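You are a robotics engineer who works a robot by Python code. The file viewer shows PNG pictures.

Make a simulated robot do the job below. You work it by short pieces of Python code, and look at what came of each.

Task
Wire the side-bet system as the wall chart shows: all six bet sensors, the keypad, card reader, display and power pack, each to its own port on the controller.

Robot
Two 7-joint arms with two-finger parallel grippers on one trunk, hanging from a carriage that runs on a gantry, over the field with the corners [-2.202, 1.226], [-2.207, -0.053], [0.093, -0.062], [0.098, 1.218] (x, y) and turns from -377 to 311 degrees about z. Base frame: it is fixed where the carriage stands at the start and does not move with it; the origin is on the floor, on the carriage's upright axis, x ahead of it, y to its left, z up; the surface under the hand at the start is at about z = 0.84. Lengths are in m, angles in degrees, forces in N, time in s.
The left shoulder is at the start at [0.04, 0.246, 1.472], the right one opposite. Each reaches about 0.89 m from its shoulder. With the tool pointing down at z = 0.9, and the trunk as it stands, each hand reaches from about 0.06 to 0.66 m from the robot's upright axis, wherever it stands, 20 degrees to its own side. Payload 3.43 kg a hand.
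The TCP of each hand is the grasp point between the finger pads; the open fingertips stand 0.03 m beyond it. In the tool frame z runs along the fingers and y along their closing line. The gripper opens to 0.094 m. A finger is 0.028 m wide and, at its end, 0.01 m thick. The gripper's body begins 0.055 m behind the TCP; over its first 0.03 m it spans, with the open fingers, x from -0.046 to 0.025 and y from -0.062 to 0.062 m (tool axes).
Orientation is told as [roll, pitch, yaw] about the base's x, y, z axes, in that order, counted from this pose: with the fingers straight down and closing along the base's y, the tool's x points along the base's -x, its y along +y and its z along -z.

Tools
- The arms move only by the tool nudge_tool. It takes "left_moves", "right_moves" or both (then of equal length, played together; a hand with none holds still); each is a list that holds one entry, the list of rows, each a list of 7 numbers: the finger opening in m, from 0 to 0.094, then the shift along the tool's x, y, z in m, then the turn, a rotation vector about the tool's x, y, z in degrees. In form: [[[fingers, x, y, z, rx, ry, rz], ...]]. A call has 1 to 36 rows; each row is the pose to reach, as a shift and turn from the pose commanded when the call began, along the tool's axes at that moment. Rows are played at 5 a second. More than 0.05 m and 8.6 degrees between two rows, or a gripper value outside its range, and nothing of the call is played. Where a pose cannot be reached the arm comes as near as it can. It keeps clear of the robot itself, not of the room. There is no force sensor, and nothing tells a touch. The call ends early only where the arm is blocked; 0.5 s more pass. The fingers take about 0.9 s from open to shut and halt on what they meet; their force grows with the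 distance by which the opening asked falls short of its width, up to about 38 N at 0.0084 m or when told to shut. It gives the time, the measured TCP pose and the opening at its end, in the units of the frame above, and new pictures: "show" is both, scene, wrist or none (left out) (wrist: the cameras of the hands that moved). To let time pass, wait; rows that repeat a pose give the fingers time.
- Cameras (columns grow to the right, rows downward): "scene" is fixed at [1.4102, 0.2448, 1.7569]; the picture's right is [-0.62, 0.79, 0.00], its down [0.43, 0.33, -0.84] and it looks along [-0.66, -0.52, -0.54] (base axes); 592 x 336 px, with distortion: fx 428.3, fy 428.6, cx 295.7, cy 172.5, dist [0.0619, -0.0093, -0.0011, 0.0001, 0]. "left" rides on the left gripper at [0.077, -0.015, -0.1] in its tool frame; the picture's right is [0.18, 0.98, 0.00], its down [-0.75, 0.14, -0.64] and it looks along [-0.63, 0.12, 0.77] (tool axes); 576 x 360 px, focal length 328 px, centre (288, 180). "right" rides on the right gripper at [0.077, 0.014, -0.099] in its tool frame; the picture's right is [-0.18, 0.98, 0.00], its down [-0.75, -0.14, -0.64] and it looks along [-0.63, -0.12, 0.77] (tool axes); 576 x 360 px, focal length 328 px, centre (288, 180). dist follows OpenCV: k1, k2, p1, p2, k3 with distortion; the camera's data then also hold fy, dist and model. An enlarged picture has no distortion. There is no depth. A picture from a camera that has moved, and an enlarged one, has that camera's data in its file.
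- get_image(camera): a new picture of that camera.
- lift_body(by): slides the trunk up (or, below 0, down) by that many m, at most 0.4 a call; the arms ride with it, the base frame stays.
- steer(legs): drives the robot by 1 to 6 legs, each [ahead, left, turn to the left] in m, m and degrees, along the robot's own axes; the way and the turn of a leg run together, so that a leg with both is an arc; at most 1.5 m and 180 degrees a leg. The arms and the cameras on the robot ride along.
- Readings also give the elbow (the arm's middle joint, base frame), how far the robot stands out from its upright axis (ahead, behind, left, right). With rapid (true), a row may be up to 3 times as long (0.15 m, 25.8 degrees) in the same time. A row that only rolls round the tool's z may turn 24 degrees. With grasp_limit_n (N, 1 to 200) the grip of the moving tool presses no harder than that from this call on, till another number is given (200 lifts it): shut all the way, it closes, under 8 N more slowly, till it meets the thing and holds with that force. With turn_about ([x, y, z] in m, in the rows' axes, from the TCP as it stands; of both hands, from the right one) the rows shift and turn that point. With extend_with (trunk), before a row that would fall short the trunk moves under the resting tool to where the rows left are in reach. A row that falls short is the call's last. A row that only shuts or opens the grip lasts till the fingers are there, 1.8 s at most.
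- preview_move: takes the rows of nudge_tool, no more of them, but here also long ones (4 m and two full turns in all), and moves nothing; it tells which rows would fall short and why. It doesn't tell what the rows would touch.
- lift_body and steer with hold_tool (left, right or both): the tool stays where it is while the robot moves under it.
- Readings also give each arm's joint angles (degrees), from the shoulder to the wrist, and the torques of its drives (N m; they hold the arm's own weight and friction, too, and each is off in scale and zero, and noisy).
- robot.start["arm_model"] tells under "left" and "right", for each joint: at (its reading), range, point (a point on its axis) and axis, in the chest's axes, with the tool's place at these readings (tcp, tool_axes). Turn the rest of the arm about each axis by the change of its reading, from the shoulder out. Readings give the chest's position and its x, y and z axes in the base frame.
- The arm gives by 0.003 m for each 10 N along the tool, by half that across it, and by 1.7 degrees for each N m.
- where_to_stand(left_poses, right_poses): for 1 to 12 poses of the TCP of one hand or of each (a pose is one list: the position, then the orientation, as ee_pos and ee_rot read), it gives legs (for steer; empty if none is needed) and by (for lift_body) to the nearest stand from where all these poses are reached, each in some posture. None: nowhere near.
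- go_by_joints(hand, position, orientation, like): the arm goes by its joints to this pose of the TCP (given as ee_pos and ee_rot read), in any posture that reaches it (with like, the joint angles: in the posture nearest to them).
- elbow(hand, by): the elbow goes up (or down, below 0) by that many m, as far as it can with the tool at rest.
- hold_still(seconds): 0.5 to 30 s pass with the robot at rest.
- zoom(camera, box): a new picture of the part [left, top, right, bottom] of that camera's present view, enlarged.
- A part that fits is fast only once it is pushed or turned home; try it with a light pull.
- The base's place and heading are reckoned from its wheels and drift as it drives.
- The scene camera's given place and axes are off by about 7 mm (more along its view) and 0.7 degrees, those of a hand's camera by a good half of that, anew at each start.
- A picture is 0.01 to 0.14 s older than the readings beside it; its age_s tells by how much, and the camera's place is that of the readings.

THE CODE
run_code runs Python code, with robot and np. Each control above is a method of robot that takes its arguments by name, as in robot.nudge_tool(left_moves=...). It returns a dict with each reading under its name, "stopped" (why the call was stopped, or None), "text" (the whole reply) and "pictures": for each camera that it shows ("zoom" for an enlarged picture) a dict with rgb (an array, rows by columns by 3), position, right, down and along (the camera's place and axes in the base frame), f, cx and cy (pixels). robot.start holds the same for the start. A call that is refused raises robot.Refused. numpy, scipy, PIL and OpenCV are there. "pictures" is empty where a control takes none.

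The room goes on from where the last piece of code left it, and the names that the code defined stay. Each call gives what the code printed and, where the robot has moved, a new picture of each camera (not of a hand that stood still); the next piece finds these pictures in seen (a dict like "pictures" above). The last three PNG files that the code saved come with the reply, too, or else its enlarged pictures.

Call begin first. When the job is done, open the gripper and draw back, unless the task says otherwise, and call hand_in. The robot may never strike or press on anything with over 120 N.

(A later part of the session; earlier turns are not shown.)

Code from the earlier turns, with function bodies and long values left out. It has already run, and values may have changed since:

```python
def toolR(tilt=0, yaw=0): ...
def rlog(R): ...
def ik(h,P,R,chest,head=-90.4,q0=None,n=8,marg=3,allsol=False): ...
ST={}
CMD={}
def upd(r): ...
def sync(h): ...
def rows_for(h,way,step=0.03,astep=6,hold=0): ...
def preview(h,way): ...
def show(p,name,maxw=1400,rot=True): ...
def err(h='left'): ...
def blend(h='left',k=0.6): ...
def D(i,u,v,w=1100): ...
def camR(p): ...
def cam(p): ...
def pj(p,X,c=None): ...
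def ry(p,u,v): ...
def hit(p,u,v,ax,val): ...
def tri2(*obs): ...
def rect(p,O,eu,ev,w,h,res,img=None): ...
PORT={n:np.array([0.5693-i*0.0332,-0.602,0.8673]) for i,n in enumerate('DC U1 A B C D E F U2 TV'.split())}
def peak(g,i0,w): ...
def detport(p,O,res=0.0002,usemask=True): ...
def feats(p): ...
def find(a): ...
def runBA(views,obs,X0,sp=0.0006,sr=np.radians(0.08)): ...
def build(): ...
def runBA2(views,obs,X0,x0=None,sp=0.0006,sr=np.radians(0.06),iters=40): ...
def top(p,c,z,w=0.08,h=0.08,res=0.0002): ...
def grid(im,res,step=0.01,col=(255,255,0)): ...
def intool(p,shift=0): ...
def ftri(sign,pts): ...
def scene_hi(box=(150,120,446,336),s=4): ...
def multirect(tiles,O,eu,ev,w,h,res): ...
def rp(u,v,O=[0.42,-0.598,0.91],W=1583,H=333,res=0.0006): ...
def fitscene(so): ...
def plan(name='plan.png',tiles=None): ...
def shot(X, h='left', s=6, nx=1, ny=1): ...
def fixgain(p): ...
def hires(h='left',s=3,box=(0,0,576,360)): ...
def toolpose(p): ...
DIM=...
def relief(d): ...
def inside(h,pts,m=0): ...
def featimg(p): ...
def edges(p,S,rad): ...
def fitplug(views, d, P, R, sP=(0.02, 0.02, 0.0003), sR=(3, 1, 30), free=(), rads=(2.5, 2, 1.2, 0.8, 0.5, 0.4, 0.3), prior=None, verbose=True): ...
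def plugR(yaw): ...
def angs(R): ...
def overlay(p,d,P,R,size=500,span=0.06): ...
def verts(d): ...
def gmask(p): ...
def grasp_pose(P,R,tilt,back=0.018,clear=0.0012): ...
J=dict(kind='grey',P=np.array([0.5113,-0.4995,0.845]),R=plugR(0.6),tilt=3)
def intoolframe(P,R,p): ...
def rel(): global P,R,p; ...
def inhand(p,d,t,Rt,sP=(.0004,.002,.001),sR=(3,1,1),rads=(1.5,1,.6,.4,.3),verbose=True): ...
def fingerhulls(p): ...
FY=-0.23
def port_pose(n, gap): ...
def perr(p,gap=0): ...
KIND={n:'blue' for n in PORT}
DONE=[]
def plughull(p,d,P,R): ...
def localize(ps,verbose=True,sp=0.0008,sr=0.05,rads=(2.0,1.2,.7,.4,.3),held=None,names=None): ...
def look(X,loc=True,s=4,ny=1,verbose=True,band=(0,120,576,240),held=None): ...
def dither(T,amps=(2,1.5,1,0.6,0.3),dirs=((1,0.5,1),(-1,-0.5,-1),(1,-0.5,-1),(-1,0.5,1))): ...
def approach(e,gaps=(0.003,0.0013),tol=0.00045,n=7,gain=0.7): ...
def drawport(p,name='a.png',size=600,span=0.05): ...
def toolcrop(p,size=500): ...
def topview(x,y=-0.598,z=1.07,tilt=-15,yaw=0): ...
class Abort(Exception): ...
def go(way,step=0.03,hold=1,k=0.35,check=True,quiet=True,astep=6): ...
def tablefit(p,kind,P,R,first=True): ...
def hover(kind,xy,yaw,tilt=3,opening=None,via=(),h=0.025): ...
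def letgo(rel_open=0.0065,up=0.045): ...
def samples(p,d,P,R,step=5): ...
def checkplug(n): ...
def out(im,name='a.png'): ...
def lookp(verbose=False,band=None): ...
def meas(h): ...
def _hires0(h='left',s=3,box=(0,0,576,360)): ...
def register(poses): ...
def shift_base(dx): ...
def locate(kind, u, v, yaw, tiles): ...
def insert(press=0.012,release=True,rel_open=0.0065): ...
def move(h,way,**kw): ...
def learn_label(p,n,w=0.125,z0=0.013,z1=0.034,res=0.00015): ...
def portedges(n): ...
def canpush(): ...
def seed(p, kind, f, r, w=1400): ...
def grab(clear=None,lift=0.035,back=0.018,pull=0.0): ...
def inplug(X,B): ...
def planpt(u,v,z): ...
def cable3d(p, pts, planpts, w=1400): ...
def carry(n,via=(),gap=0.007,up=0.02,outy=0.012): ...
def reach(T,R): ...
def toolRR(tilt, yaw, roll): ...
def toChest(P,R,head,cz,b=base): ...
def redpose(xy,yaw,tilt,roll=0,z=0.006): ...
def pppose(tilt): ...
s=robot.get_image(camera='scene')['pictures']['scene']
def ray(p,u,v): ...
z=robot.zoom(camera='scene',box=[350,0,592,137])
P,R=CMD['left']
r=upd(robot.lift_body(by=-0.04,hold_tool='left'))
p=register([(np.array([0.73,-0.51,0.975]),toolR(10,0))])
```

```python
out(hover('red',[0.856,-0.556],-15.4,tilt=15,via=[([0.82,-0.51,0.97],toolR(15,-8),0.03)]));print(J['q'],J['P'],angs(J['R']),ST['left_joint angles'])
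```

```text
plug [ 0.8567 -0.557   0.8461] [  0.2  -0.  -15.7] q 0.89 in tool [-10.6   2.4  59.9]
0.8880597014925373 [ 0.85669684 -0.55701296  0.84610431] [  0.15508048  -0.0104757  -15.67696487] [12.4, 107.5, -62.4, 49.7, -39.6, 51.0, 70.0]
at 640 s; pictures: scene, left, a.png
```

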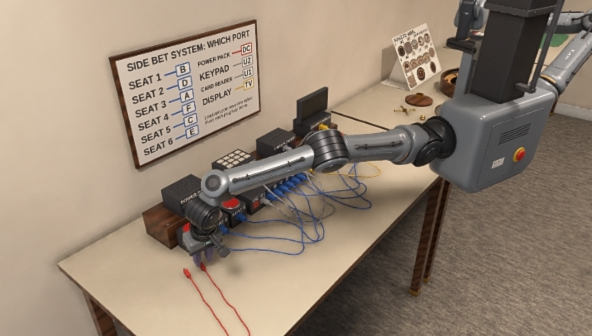

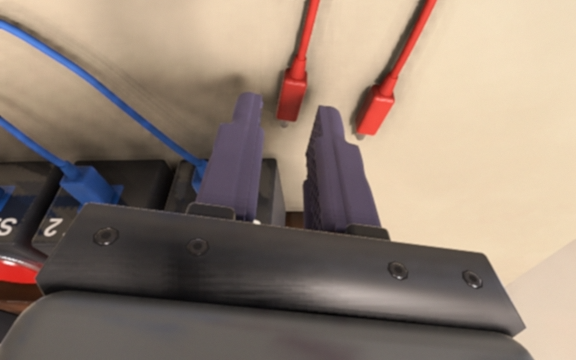

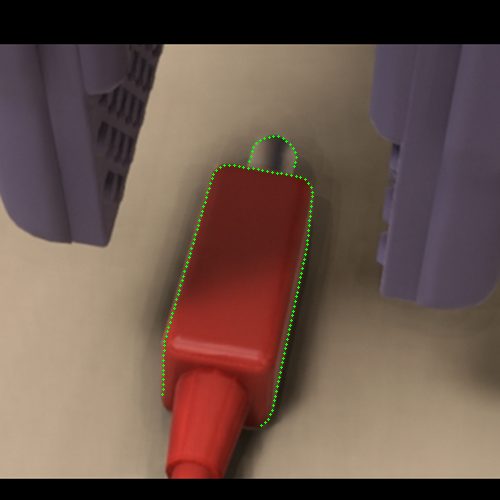

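```python
out(grab(clear=0.0007,back=0.017,lift=0.045));print(ST['left_joint angles'])
```

```text
plug [ 0.8567 -0.5551  0.8457] [ -0.    0.3 -15.3] q 0.93 in tool [-11.9   0.3  47.5]
plug [ 0.8575 -0.5555  0.8458] [ -0.1   0.2 -15.5] q 0.91 in tool [-16.9  -0.6  32.6]
opening 0.0111
in hand [-16.94   0.1   32.59] was [-16.92   0.    32.58] pitch change -0.3 dtilt 0.18
[10.8, 109.0, -60.7, 49.4, -40.9, 52.6, 69.5]
at 646 s; pictures: scene, left, a.png
```

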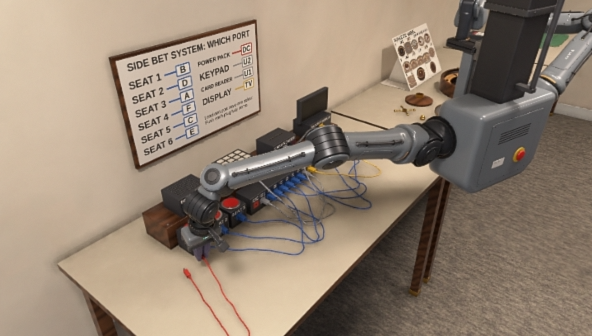

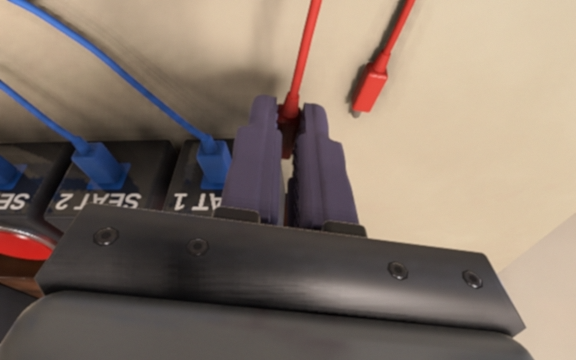

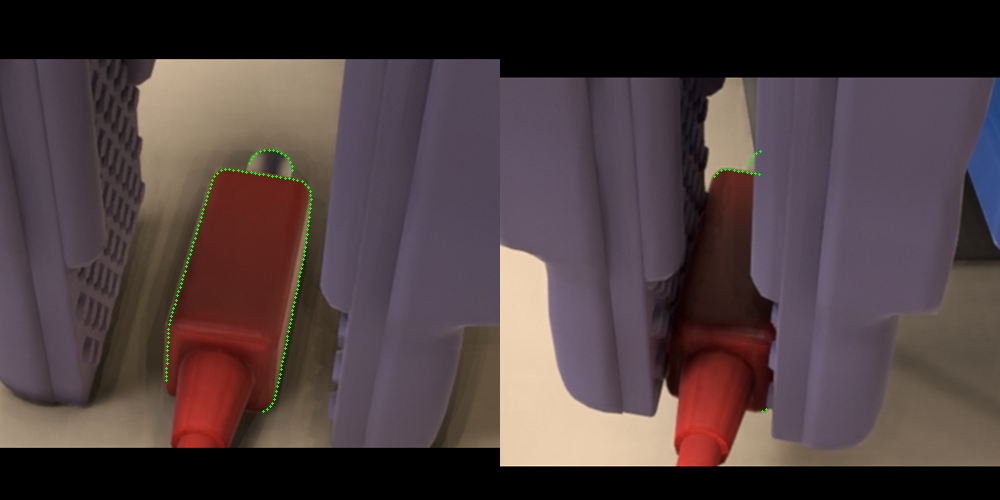

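```python
Rt=toolR(15,0)
go([([0.845,-0.51,0.95],toolR(15,-12),None,0.015),([0.72,-0.51,0.95],Rt,None,0.015),([0.60,-0.535,0.945],Rt,None,0.015)],hold=2)
print(ST['left_joint angles'])
z=robot.zoom(camera='scene',box=[170,140,370,336]);out(z['pictures']['zoom']['rgb'],'b.png')
p=hires(s=3,box=(0,0,576,240));ob=localize(p);out(p['rgb'],'c.png');print((toolpose(p)[0]-CMD['left'][0])*1000)
```

```text
[38.7, 124.3, -55.4, 113.1, -54.8, 13.6, 114.9]
loc [('A', 71), ('B', 88), ('C', 32), ('DC', 87), ('S1', 138), ('S2', 205), ('S3', 121), ('U1', 132)] inl 0.92 [ 0.18 -0.19 -0.08] [ 0.01  0.02 -0.01] sd [0.07 0.1  0.12]
[-0.73434971  0.58413787  0.55807264]
at 651 s; pictures: scene, left, b.png, c.png
```

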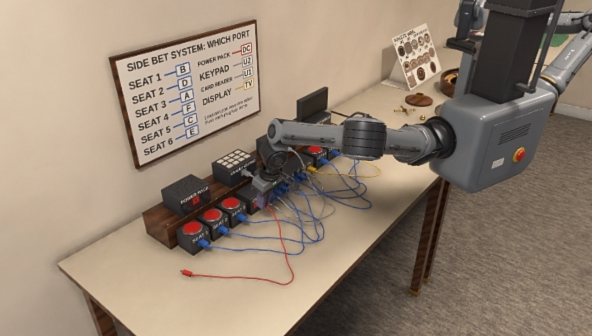

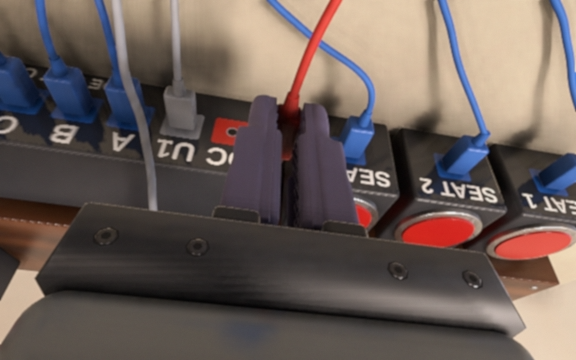

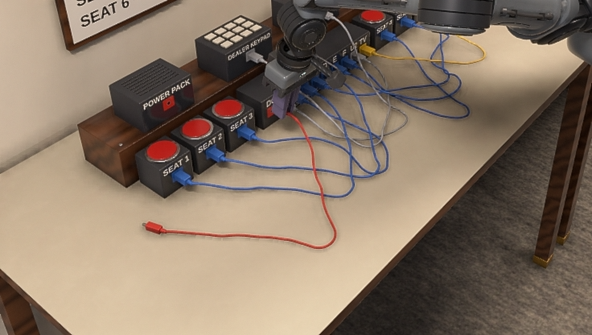

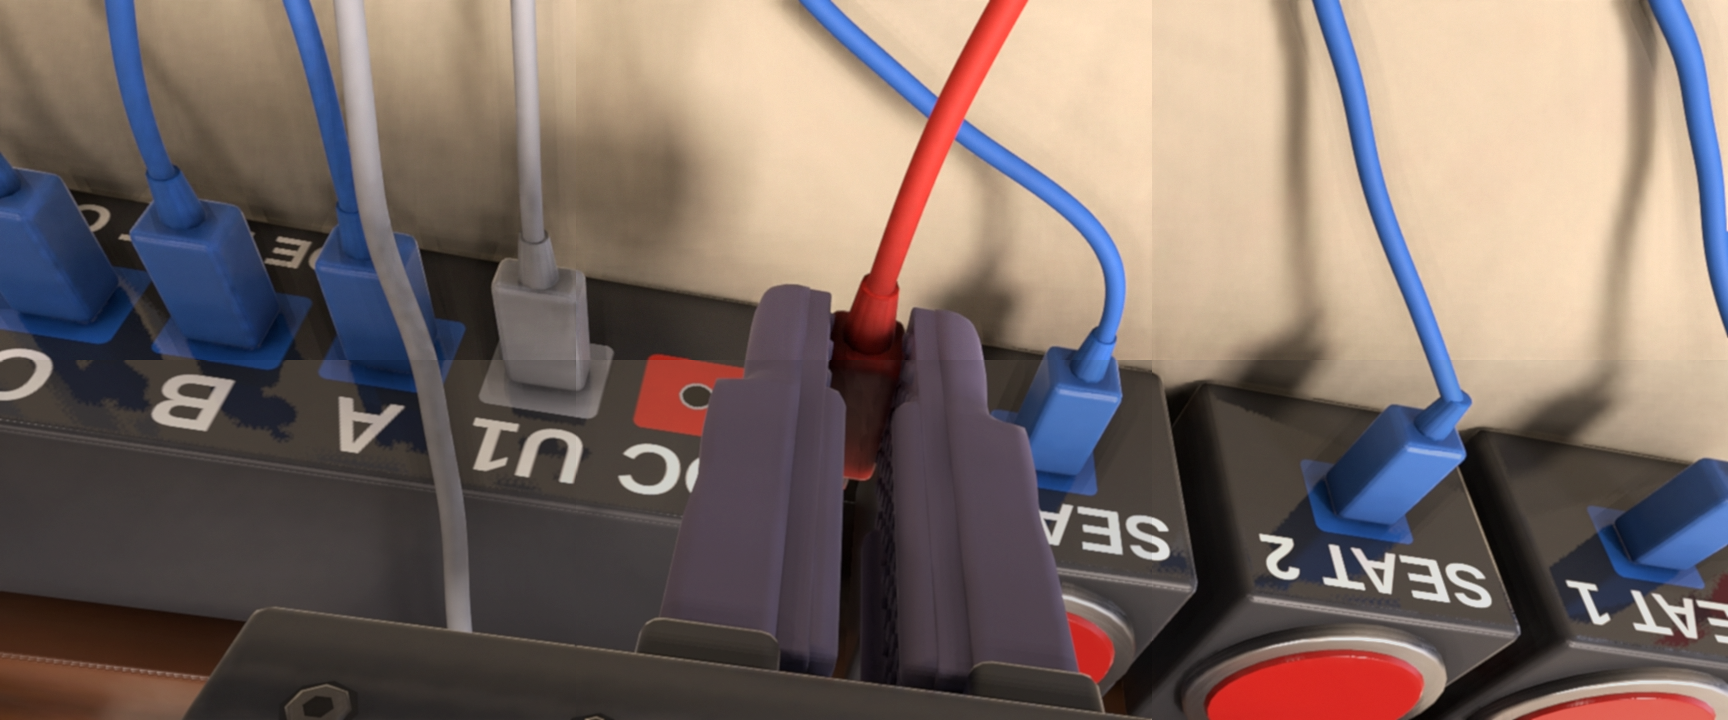

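```python
out(carry('DC',via=[[0.572,-0.54,0.94]],up=0.012));print(canpush(),ST['left_joint angles'])
```

```text
tip (x,gap,z) [-0.08  6.55  1.26] act-cmd [-0.3 -0.6  1.3] rot [ 0.2 -0.2  0.1] n 564 tq [-1.19, 0.76, -0.49]
True [35.8, 116.7, -54.3, 112.6, -54.2, 7.0, 118.3]
at 653 s; pictures: scene, left, a.png
```

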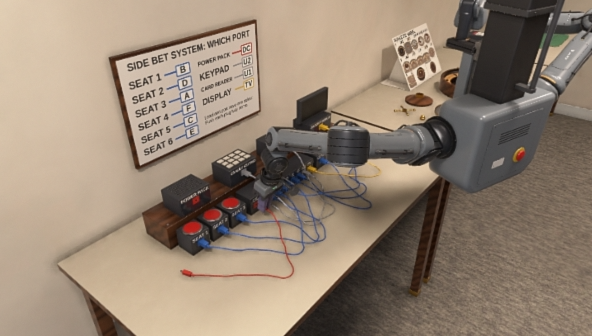

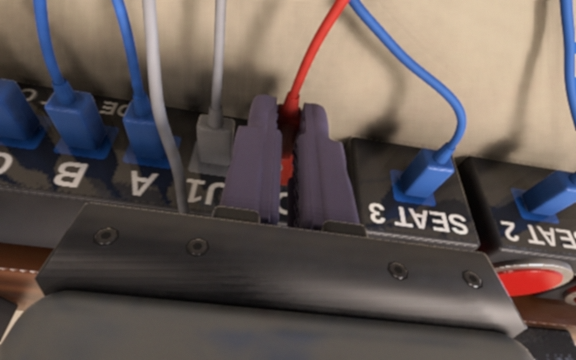

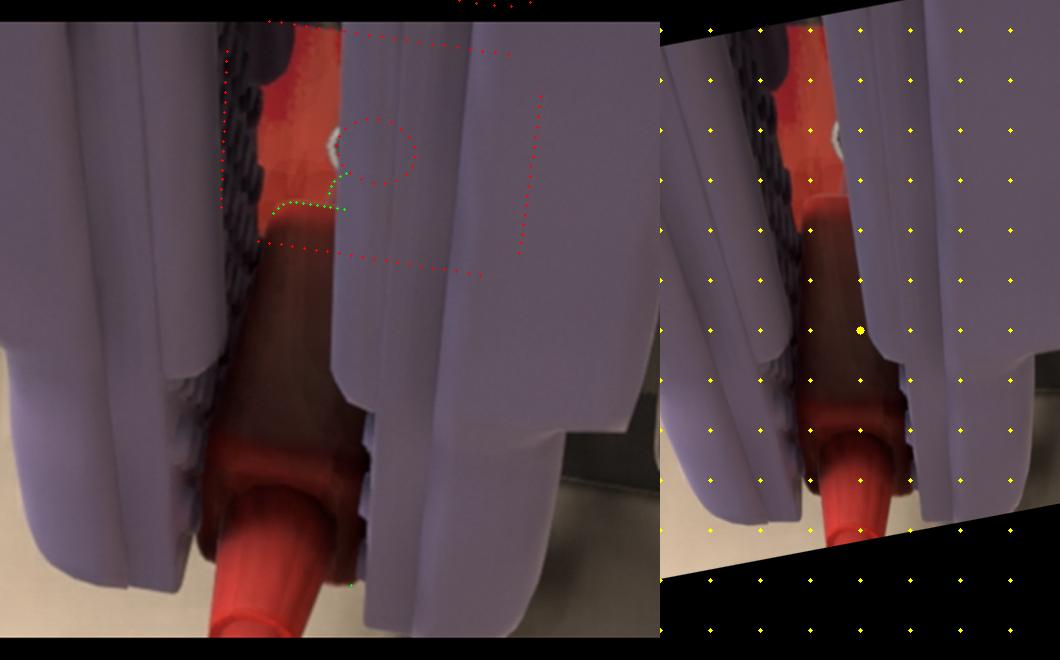

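```python
def letgo(rel_open=0.0065,up=0.045,final=None):
    d=DIM[J['kind']];lag=toolpose(J['p'])[0]-CMD['left'][0]-J['off']
    move('left',[(CMD['left'][0]+[0,lag[1]-0.0035,0],None,None,0.002)],hold=1,quiet=True)
    move('left',[(None,None,d['W']+rel_open)],hold=2,quiet=True)
    P=CMD['left'][0];go([(P+[0,0.003,0.008],None,None,0.004),(P+[0,0.004,0.022],None,None,0.007),(P+[0,0.006,up],None,None,0.012),(None,None,final or J.get('final',0.06))],hold=2,check=False)
    if J['port'] not in DONE:DONE.append(J['port'])
J['final']=0.028
im=insert(); out(np.hstack([im,checkplug('DC')]))
```

```text
tip (x,gap,z) [ 0.22  2.97 -0.73] act-cmd [-0.2 -0.7  0.6] rot [ 0.2 -0.2  0.1] n 533 tq [-1.62, 0.64, -0.38]
tip (x,gap,z) [ 0.95  2.18 -0.75] act-cmd [ 0.6 -0.1  0.3] rot [ 0.1 -0.2  0.1] n 536 tq [-1.8, 0.75, -0.41]
tip (x,gap,z) [ 0.9   2.22 -0.83] act-cmd [ 0.8  0.2 -0. ] rot [ 0.1 -0.2  0.1] n 535 tq [-1.91, 0.7, -0.35]
tip (x,gap,z) [0.89 2.27 0.09] act-cmd [1.1 0.5 0.5] rot [ 0.2 -0.2  0.1] n 555 tq [-1.61, 0.7, -0.34]
tip (x,gap,z) [-0.1  -2.03  0.07] act-cmd [0.2 1.3 0.5] rot [ 0.2 -0.3  0.2] n 538 tq [-1.32, 1.6, -0.5]
tip (x,gap,z) [-0.07 -4.25  0.13] act-cmd [0.4 3.5 0.8] rot [ 0.5 -0.2  0.1] n 538 tq [-2.49, 2.47, -1.13]
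tip (x,gap,z) [-0.03 -8.99  0.11] act-cmd [0.5 5.1 0.7] rot [ 0.5 -0.1 -0. ] n 524 tq [-3.38, 2.74, -1.55]
tip (x,gap,z) [-0.05 -9.04 -0.02] act-cmd [ 0.7 11.7  1. ] rot [ 1.1  0.1 -0.2] n 526 tq [-6.3, 5.59, -2.98]
DC body front minus port mm [ 0.31 -0.15 -0.01] angles [-0.   0.7 -0.5] inl 0.72 nloc 678
at 667 s; pictures: scene, left, a.png
```

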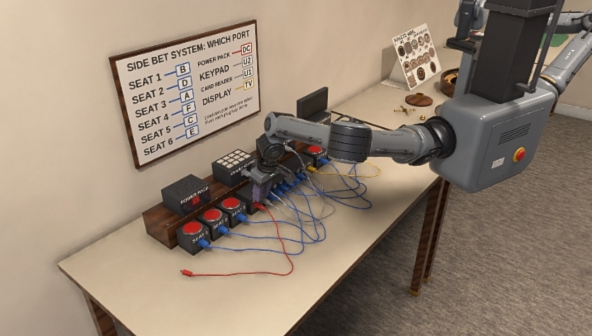

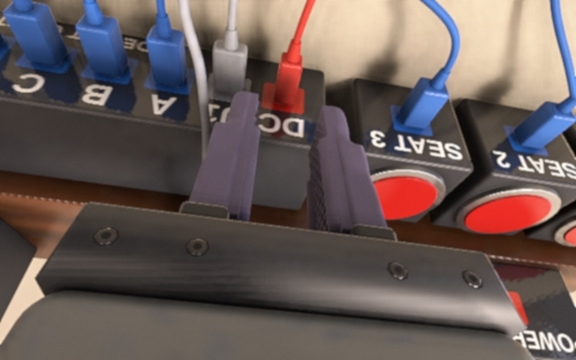

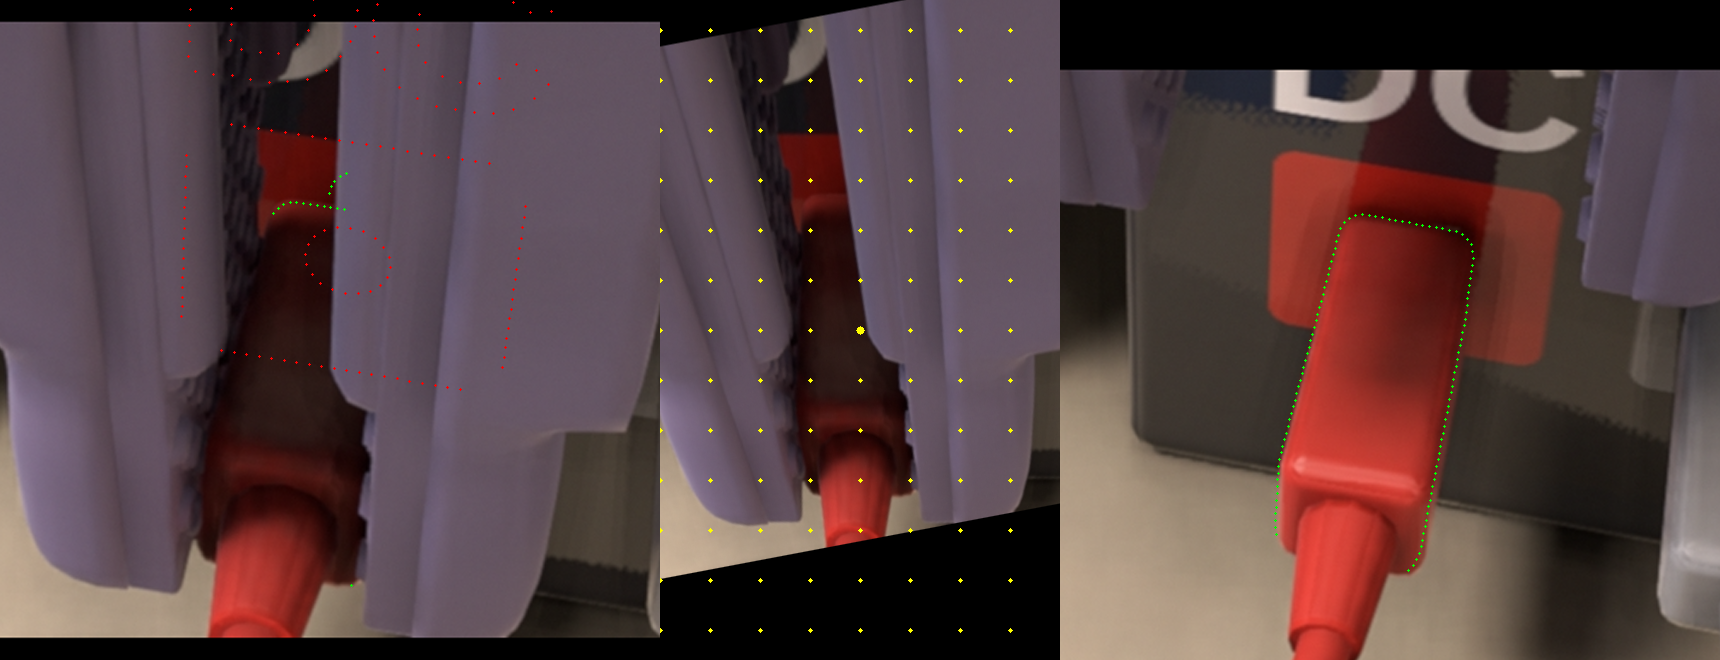

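```python
P,R=CMD['left']
go([(P+[0.012,0.015,0.03],None,None,0.012),([0.64,-0.51,1.0],None,None)],hold=1)
tl=plan('c.png')
```

```text
at 668 s; pictures: scene, left, c.png
```

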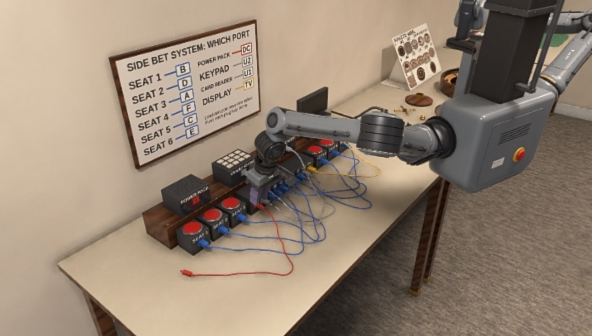

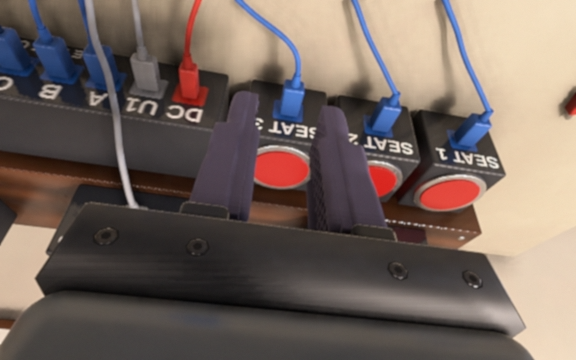

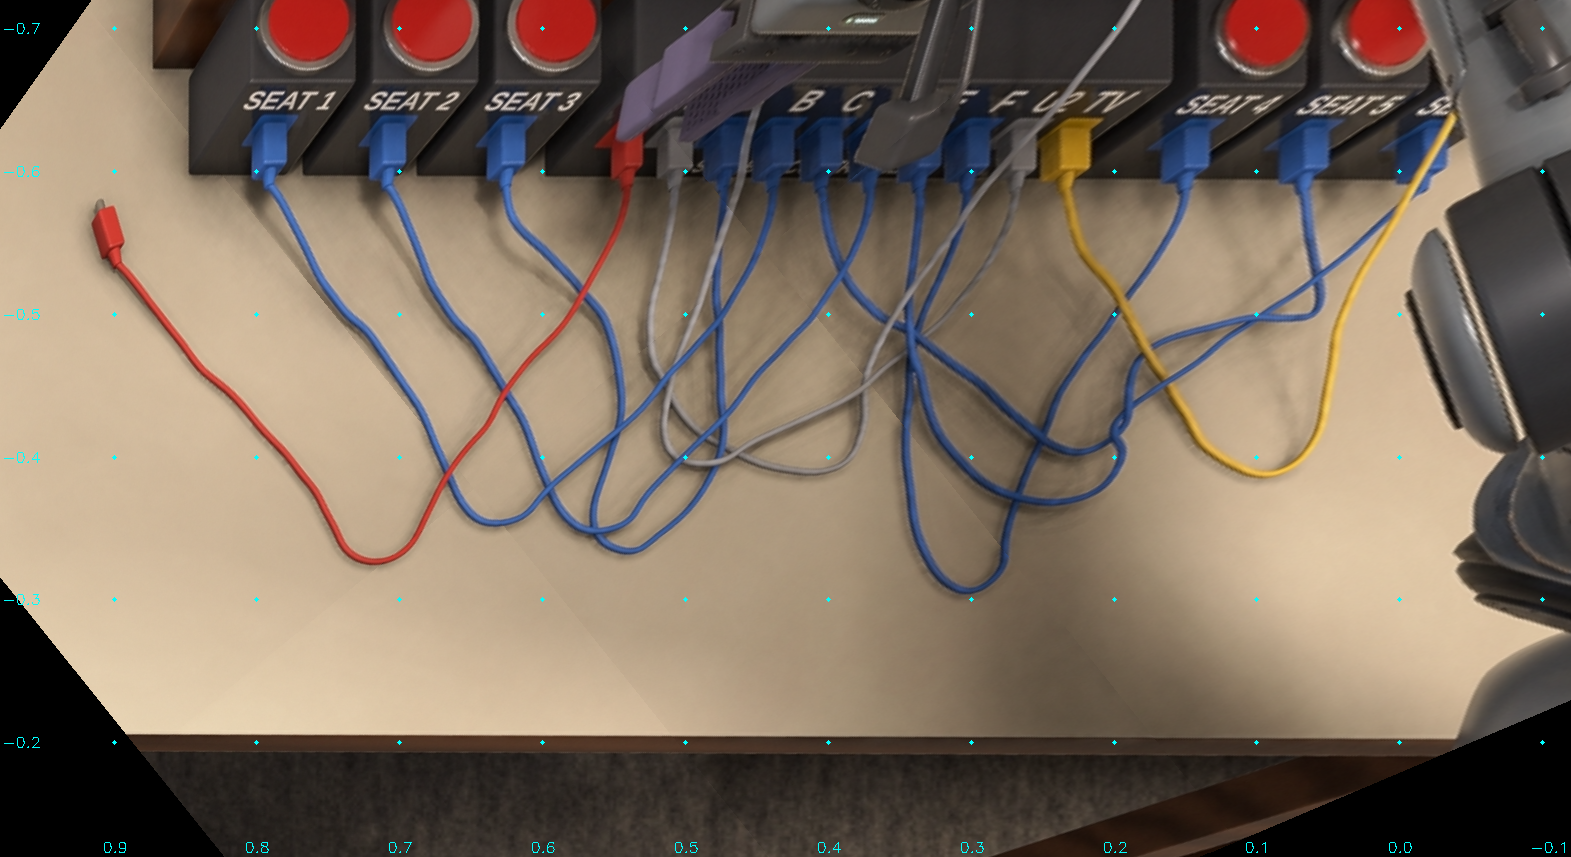

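```python
xy,yaw=locate('red',107,228,13,tl)
for tilt in [8,10,12,15]:
    print(tilt,reach(*redpose(xy,yaw,tilt,z=0.001)),reach(*redpose(xy+[0.006,-0.006],yaw,tilt,z=0.001)))
out(hover('red',xy,yaw,tilt=13,via=[([0.85,-0.52,0.98],toolR(13,8),0.03)]));print(J['q'],J['P'],angs(J['R']),ST['left_joint angles'])
```

```text
located [ 0.9086 -0.5731  0.846 ] -> [ 0.9086 -0.5693  0.8459] 15.8 0.28
8 ok ok
10 ok ok
12 ok ok
15 ok ok
plug [ 0.9087 -0.5692  0.8452] [ 0.   0.9 16.8] q 0.74 in tool [-12.1   0.3  56.9]
0.7407407407407407 [ 0.90872893 -0.56916522  0.84524978] [ 0.03808721  0.91777838 16.77981166] [-18.9, 102.5, -38.5, 34.4, -38.7, 52.9, 100.0]
at 672 s; pictures: scene, left, a.png
```

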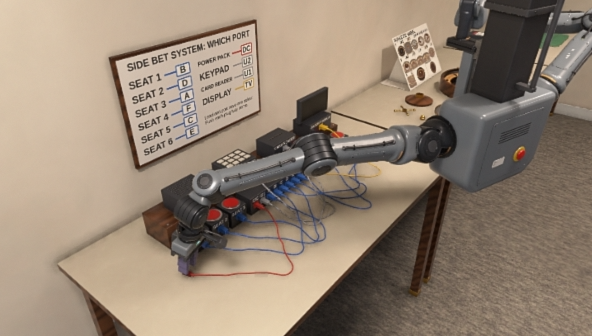

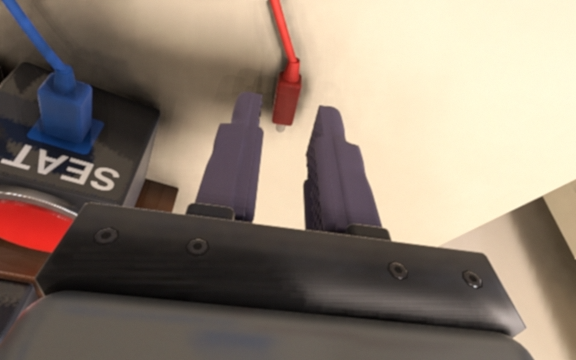

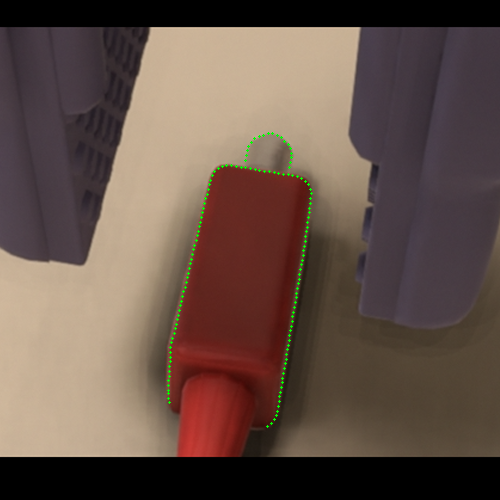

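```python
out(grab(clear=0.0009,back=0.017,lift=0.05));print(ST['left_joint angles'])
```

```text
plug [ 0.909  -0.5679  0.8458] [-0.   0.1 16.8] q 0.89 in tool [-12.5   1.   47.5]
plug [ 0.908  -0.5681  0.8454] [-0.1  0.3 16.9] q 0.89 in tool [-12.5   0.   47. ]
plug [ 0.9084 -0.5681  0.8457] [-0.   0.1 16.8] q 0.89 in tool [-16.5  -0.4  31.2]
opening 0.0111
in hand [-16.63   0.19  31.26] was [-16.52   0.    31.24] pitch change -0.1 dtilt -0.16
[-17.5, 104.7, -39.1, 34.2, -41.8, 54.2, 99.2]
at 678 s; pictures: scene, left, a.png
```

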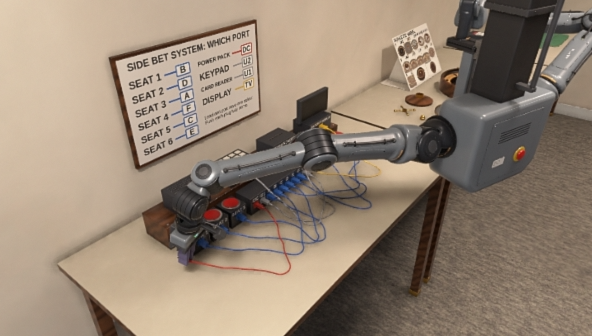

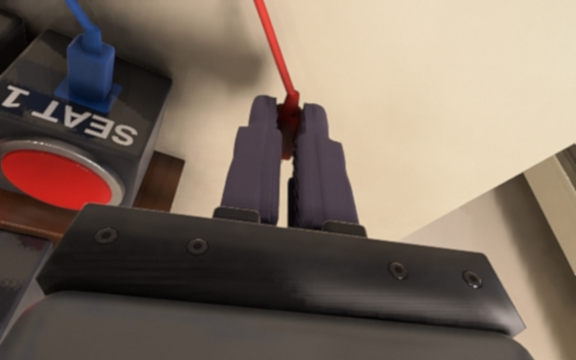

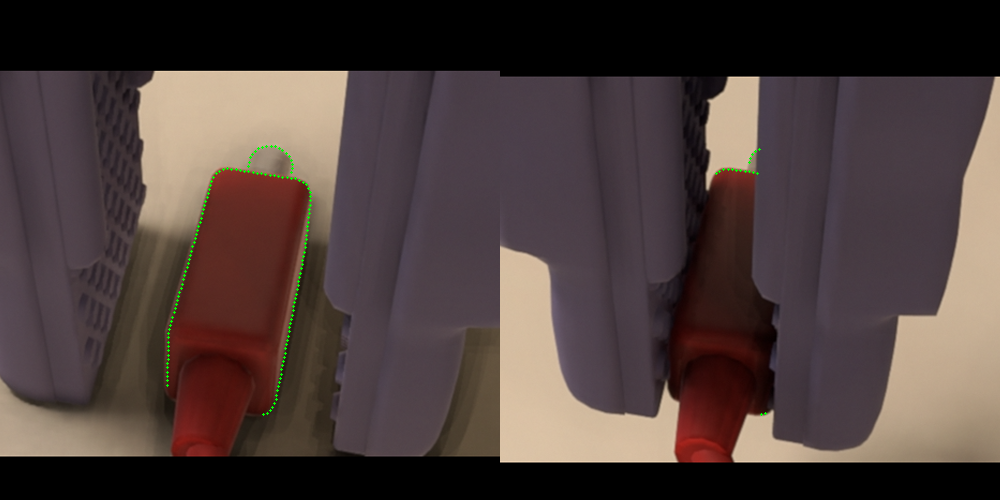

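```python
J['band']=(0,0,576,240)
out(carry('PP',via=[[0.885,-0.535,0.985],[0.77,-0.56,1.005]],up=0.01));print(canpush(),ST['left_joint angles'])
```

```text
tip (x,gap,z) [1.53 5.94 1.18] act-cmd [ 1.4 -0.8  1. ] rot [0.  0.1 0.1] n 92 tq [-5.17, 0.62, -0.32]
True [-10.2, 117.5, -27.1, 59.4, -53.0, 42.8, 94.3]
at 683 s; pictures: scene, left, a.png
```

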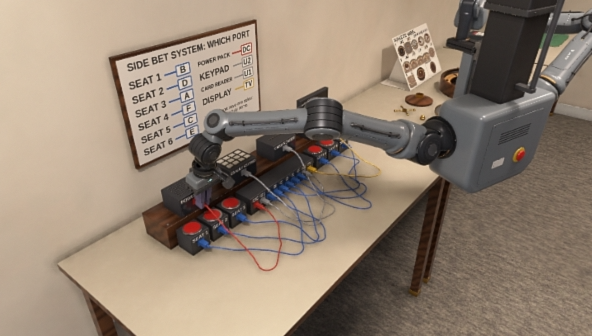

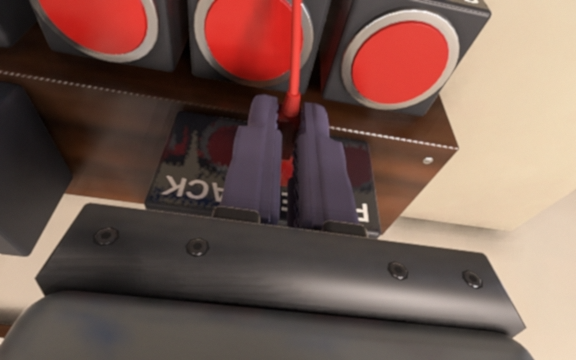

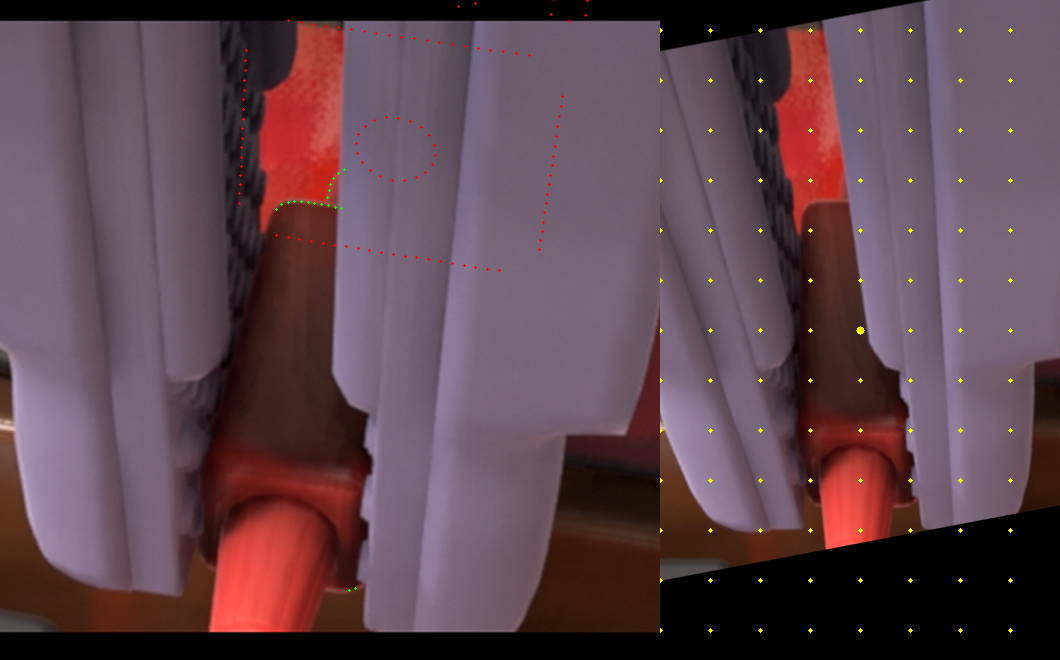

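```python
P,R=CMD['left'];move('left',[(P+[-0.0012,-0.0005,-0.0006],None,None,0.001)],hold=1,quiet=True)
p,e=lookp(verbose=True);J['p']=p;J['e']=e
out(np.hstack([drawport(p,size=660),toolcrop(p)]),'a.png');show(p['wide'],'b.png')
```

```text
loc [('PP', 104), ('S1', 7)] inl 0.82 [ 0.17 -0.56  1.13] [-0.02 -0.01 -0.01] sd [0.15 0.14 0.12]
tool [ 0.7516 -0.6413  0.9871] vs cmd mm [ 1.8 -0.7  0.4] [0.14 0.02 0.01]
tip (x,gap,z) [ 0.76  5.58 -0.09] act-cmd [ 1.8 -0.7  0.4] rot [0.1 0.1 0. ] n 111 tq [-5.21, 0.68, -0.3]
at 684 s; pictures: scene, a.png, b.png
```

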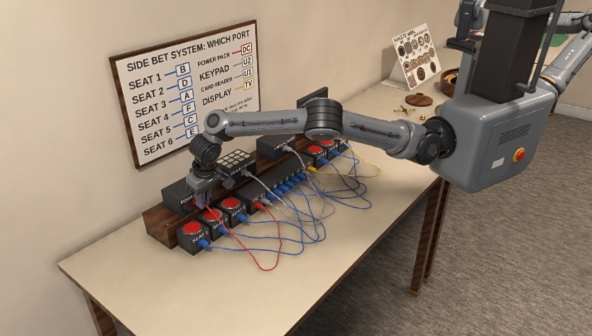

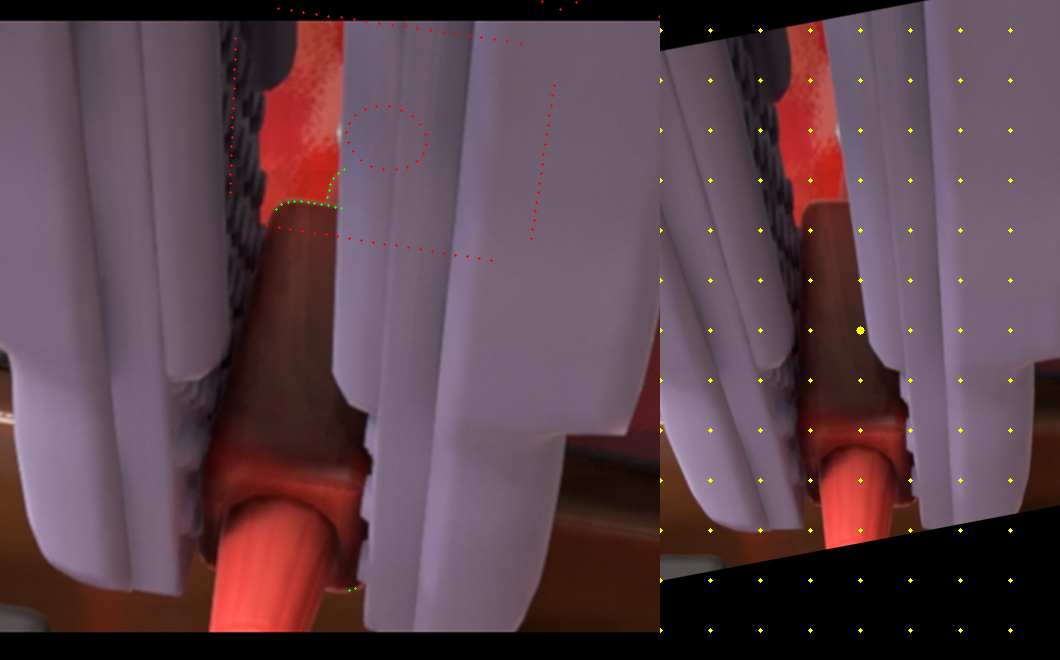

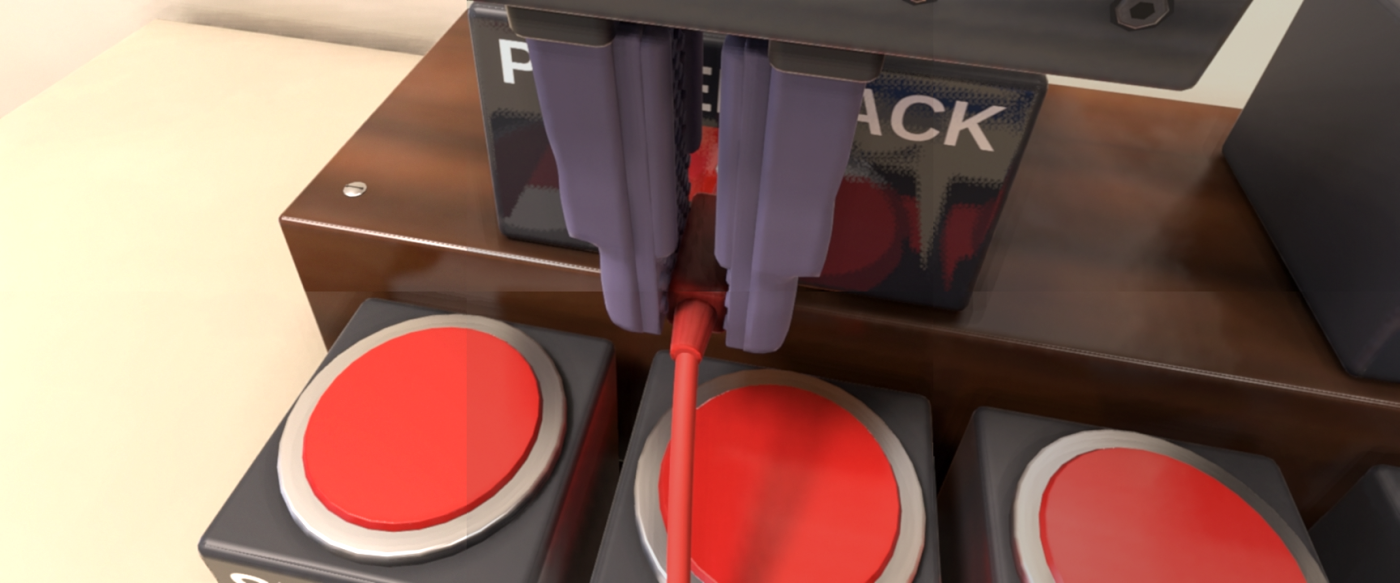

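```python
J['final']=0.05
im=insert(); out(np.hstack([im,checkplug('PP')]))
```

```text
tip (x,gap,z) [-1.51  3.87  0.56] act-cmd [0.3 0.1 1. ] rot [0.1 0.1 0.1] n 119 tq [-4.92, 0.59, -0.18]
tip (x,gap,z) [-0.49  1.61  0.28] act-cmd [ 0.6 -0.2  1. ] rot [-0.   0.1  0. ] n 119 tq [-4.93, 0.63, -0.36]
tip (x,gap,z) [ 0.1  -2.03 -0.08] act-cmd [1.  1.1 0.9] rot [0.2 0.1 0.1] n 120 tq [-4.95, 1.32, -0.37]
tip (x,gap,z) [ 0.12 -5.05 -0.07] act-cmd [1.1 2.5 1. ] rot [0.5 0.2 0.1] n 123 tq [-5.17, 2.6, -1.07]
tip (x,gap,z) [ 0.13 -9.05 -0.08] act-cmd [1.1 4.6 1.1] rot [0.7 0.2 0.1] n 139 tq [-6.53, 2.95, -1.01]
tip (x,gap,z) [ 0.21 -9.13 -0.21] act-cmd [ 1.3 11.2  1.4] rot [1.4 0.6 0.2] n 140 tq [-7.71, 6.27, -2.49]
PP body front minus port mm [ 0.4  -0.33 -0.01] angles [ 0.1  0.5 -0.4] inl 0.76 nloc 404
at 697 s; pictures: scene, left, a.png
```

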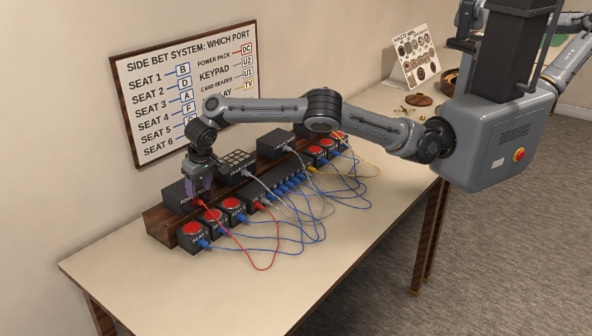

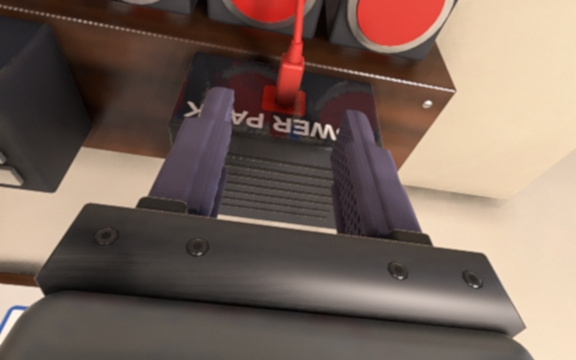

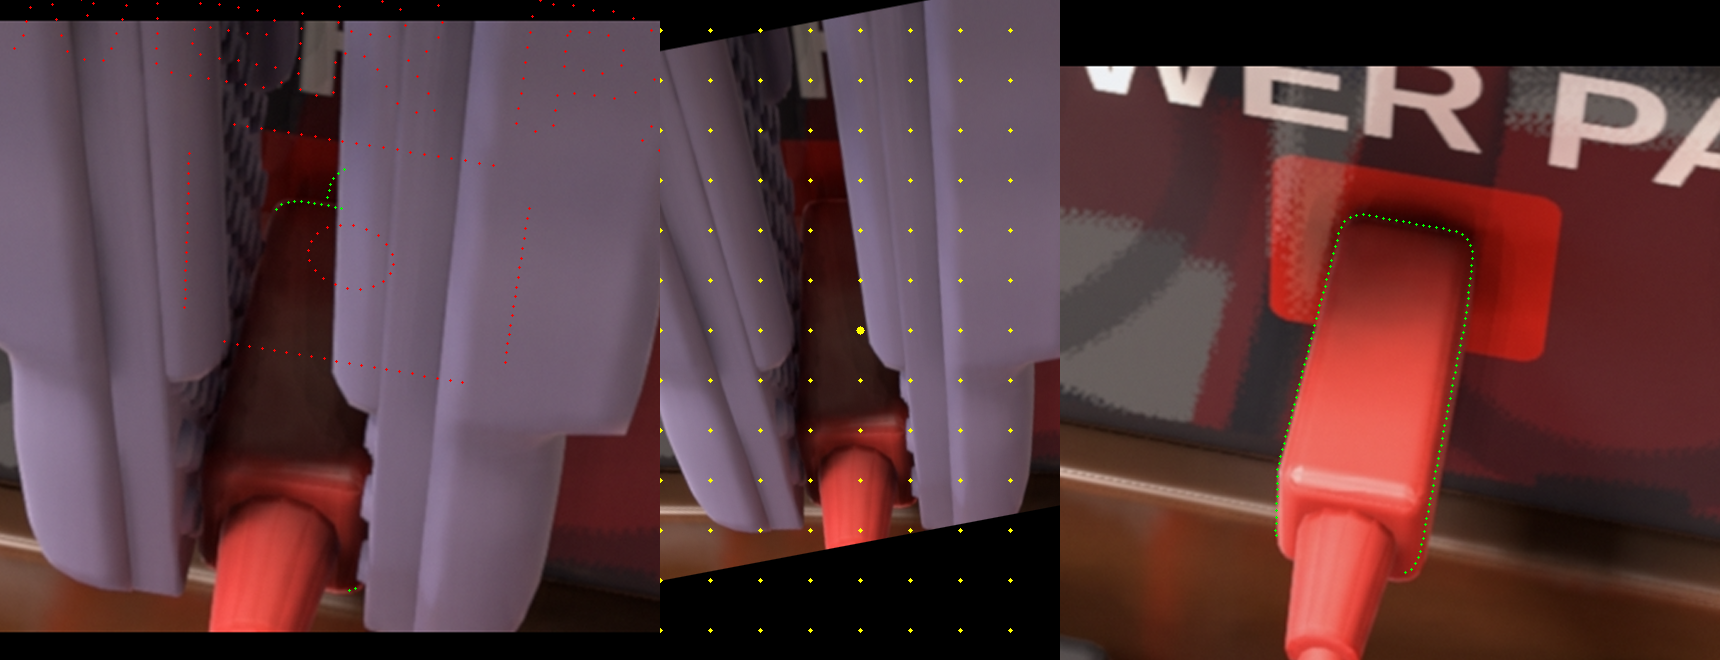

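```python
RES={}
def inspect_plugs(names,size=400):
    w=hires(s=3,box=(0,0,576,240));ims=[]
    for n in names:
        d=dict(DIM[KIND[n]],nometal=1);p=shot(PORT[n]+[0,0.012,0],s=5,ny=1);ob=localize([p,w],verbose=False)
        _,P,R,q=fitplug([p],d,PORT[n],plugR(FY),sP=(.0005,.003,.0002),sR=(1,1,2),rads=(2,1.2,.8,.5,.3),verbose=False)
        RES[n]=((P-PORT[n])*1000,q);print(n,'front minus port mm',RES[n][0].round(2),'angles',angs(R).round(1),'inl %.2f'%q,'nloc',sum(o[1] for o in ob))
        ims.append(overlay(p,d,P,R,size))
    return ims
go([([0.745,-0.615,1.05],toolR(13,0),0.094,0.015),([0.545,-0.615,1.045],toolR(12,0),0.094)],hold=2)
ims=inspect_plugs(['KP'])
go([([0.545,-0.53,1.04],toolR(8,0),0.094),([0.555,-0.515,1.0],toolR(8,0),0.094)],hold=2)
ims+=inspect_plugs(['DC','U1'])
go([([0.65,-0.515,1.0],toolR(8,0),0.094)],hold=2)
ims+=inspect_plugs(['S3'])
out(np.hstack(ims))
```

```text
KP front minus port mm [0.26 0.27 0.07] angles [ 0.1 -0.5 -0.6] inl 0.73 nloc 1063
DC front minus port mm [ 0.15 -0.58  0.03] angles [-0.3 -1.2 -0.5] inl 0.49 nloc 1122
U1 front minus port mm [0.3  0.34 0.02] angles [-0.2 -0.6 -0.7] inl 0.71 nloc 1139
S3 front minus port mm [ 0.18 -0.56  0.04] angles [-0. -1. -1.] inl 0.60 nloc 833
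at 702 s; pictures: scene, left, a.png
```

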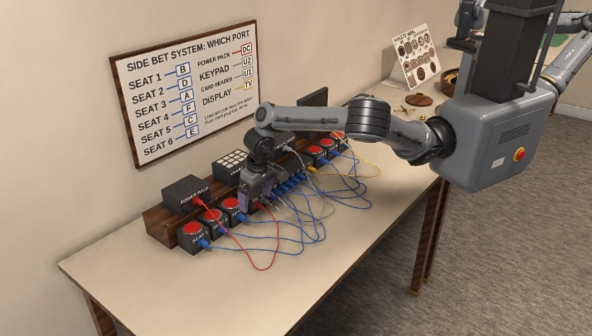

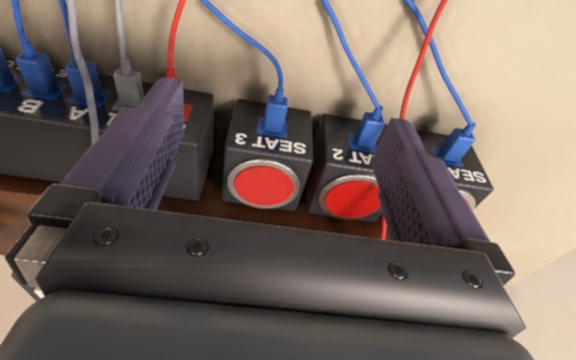

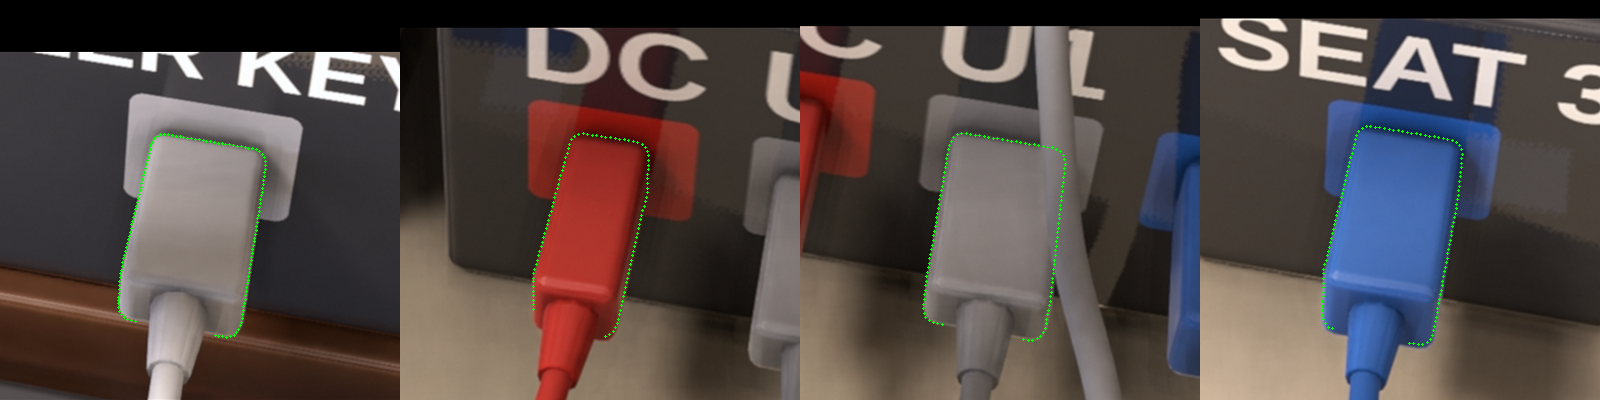

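```python
go([([0.73,-0.515,1.005],toolR(8,0),0.094)],hold=2);ims=inspect_plugs(['S2'])
go([([0.81,-0.515,1.005],toolR(8,0),0.094)],hold=2);ims+=inspect_plugs(['S1'])
go([([0.68,-0.50,1.03],toolR(8,0),0.094)],hold=1)
r=upd(robot.lift_body(by=0.04,hold_tool='left'));print(r['stopped'])
r=upd(robot.steer(legs=[[0,0,20]],hold_tool='left'));print(r['stopped'],r['robot x, y, heading'],r['left_joint angles']);sync('left');sync('right')
register([(np.array([0.487,-0.515,1.0]),toolR(8,0))]);ims+=inspect_plugs(['A','B'])
out(np.hstack(ims),'a.png')
go([([0.421,-0.515,1.0],toolR(8,0),0.094)],hold=2);ims=inspect_plugs(['C','D']);print(ST['left_joint angles'])
out(np.hstack(ims),'b.png')
```

```text
S2 front minus port mm [ 0.1  -0.57  0.05] angles [-0.1 -1.  -1.1] inl 0.66 nloc 827
S1 front minus port mm [ 0.13 -0.09  0.04] angles [ 0.1 -0.8 -1.1] inl 0.60 nloc 689
None
None [0.0901, -0.0521, -90.4] [-17.5, 124.0, 0.0, 90.4, -60.0, 30.2, 106.5]
loc [('A', 69), ('B', 80), ('C', 67), ('D', 20), ('DC', 68), ('E', 10), ('F', 70), ('S2', 182), ('S3', 146), ('TV', 14), ('U1', 97), ('U2', 81)] inl 0.89 [ 0.08 -0.42  0.43] [ 0.1  -0.02 -0.04] sd [0.07 0.23 0.19]
yaw [-0.04] shift [ 0.1 -0.4  0.4]
A front minus port mm [-0.15 -0.52  0.08] angles [ 0.2 -1.4 -1.8] inl 0.59 nloc 1120
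B front minus port mm [-0.13 -0.5   0.08] angles [-0.1  0.1 -0.3] inl 0.67 nloc 1104
C front minus port mm [ 0.04 -0.48  0.07] angles [ 0.2 -1.  -1.5] inl 0.55 nloc 887
D front minus port mm [ 0.37 -0.5   0.09] angles [-0.1 -0.2 -0.2] inl 0.59 nloc 874
[-32.7, 134.1, 27.7, 118.0, -56.0, 18.4, 149.5]
at 713 s; pictures: scene, right, left, a.png, b.png
```

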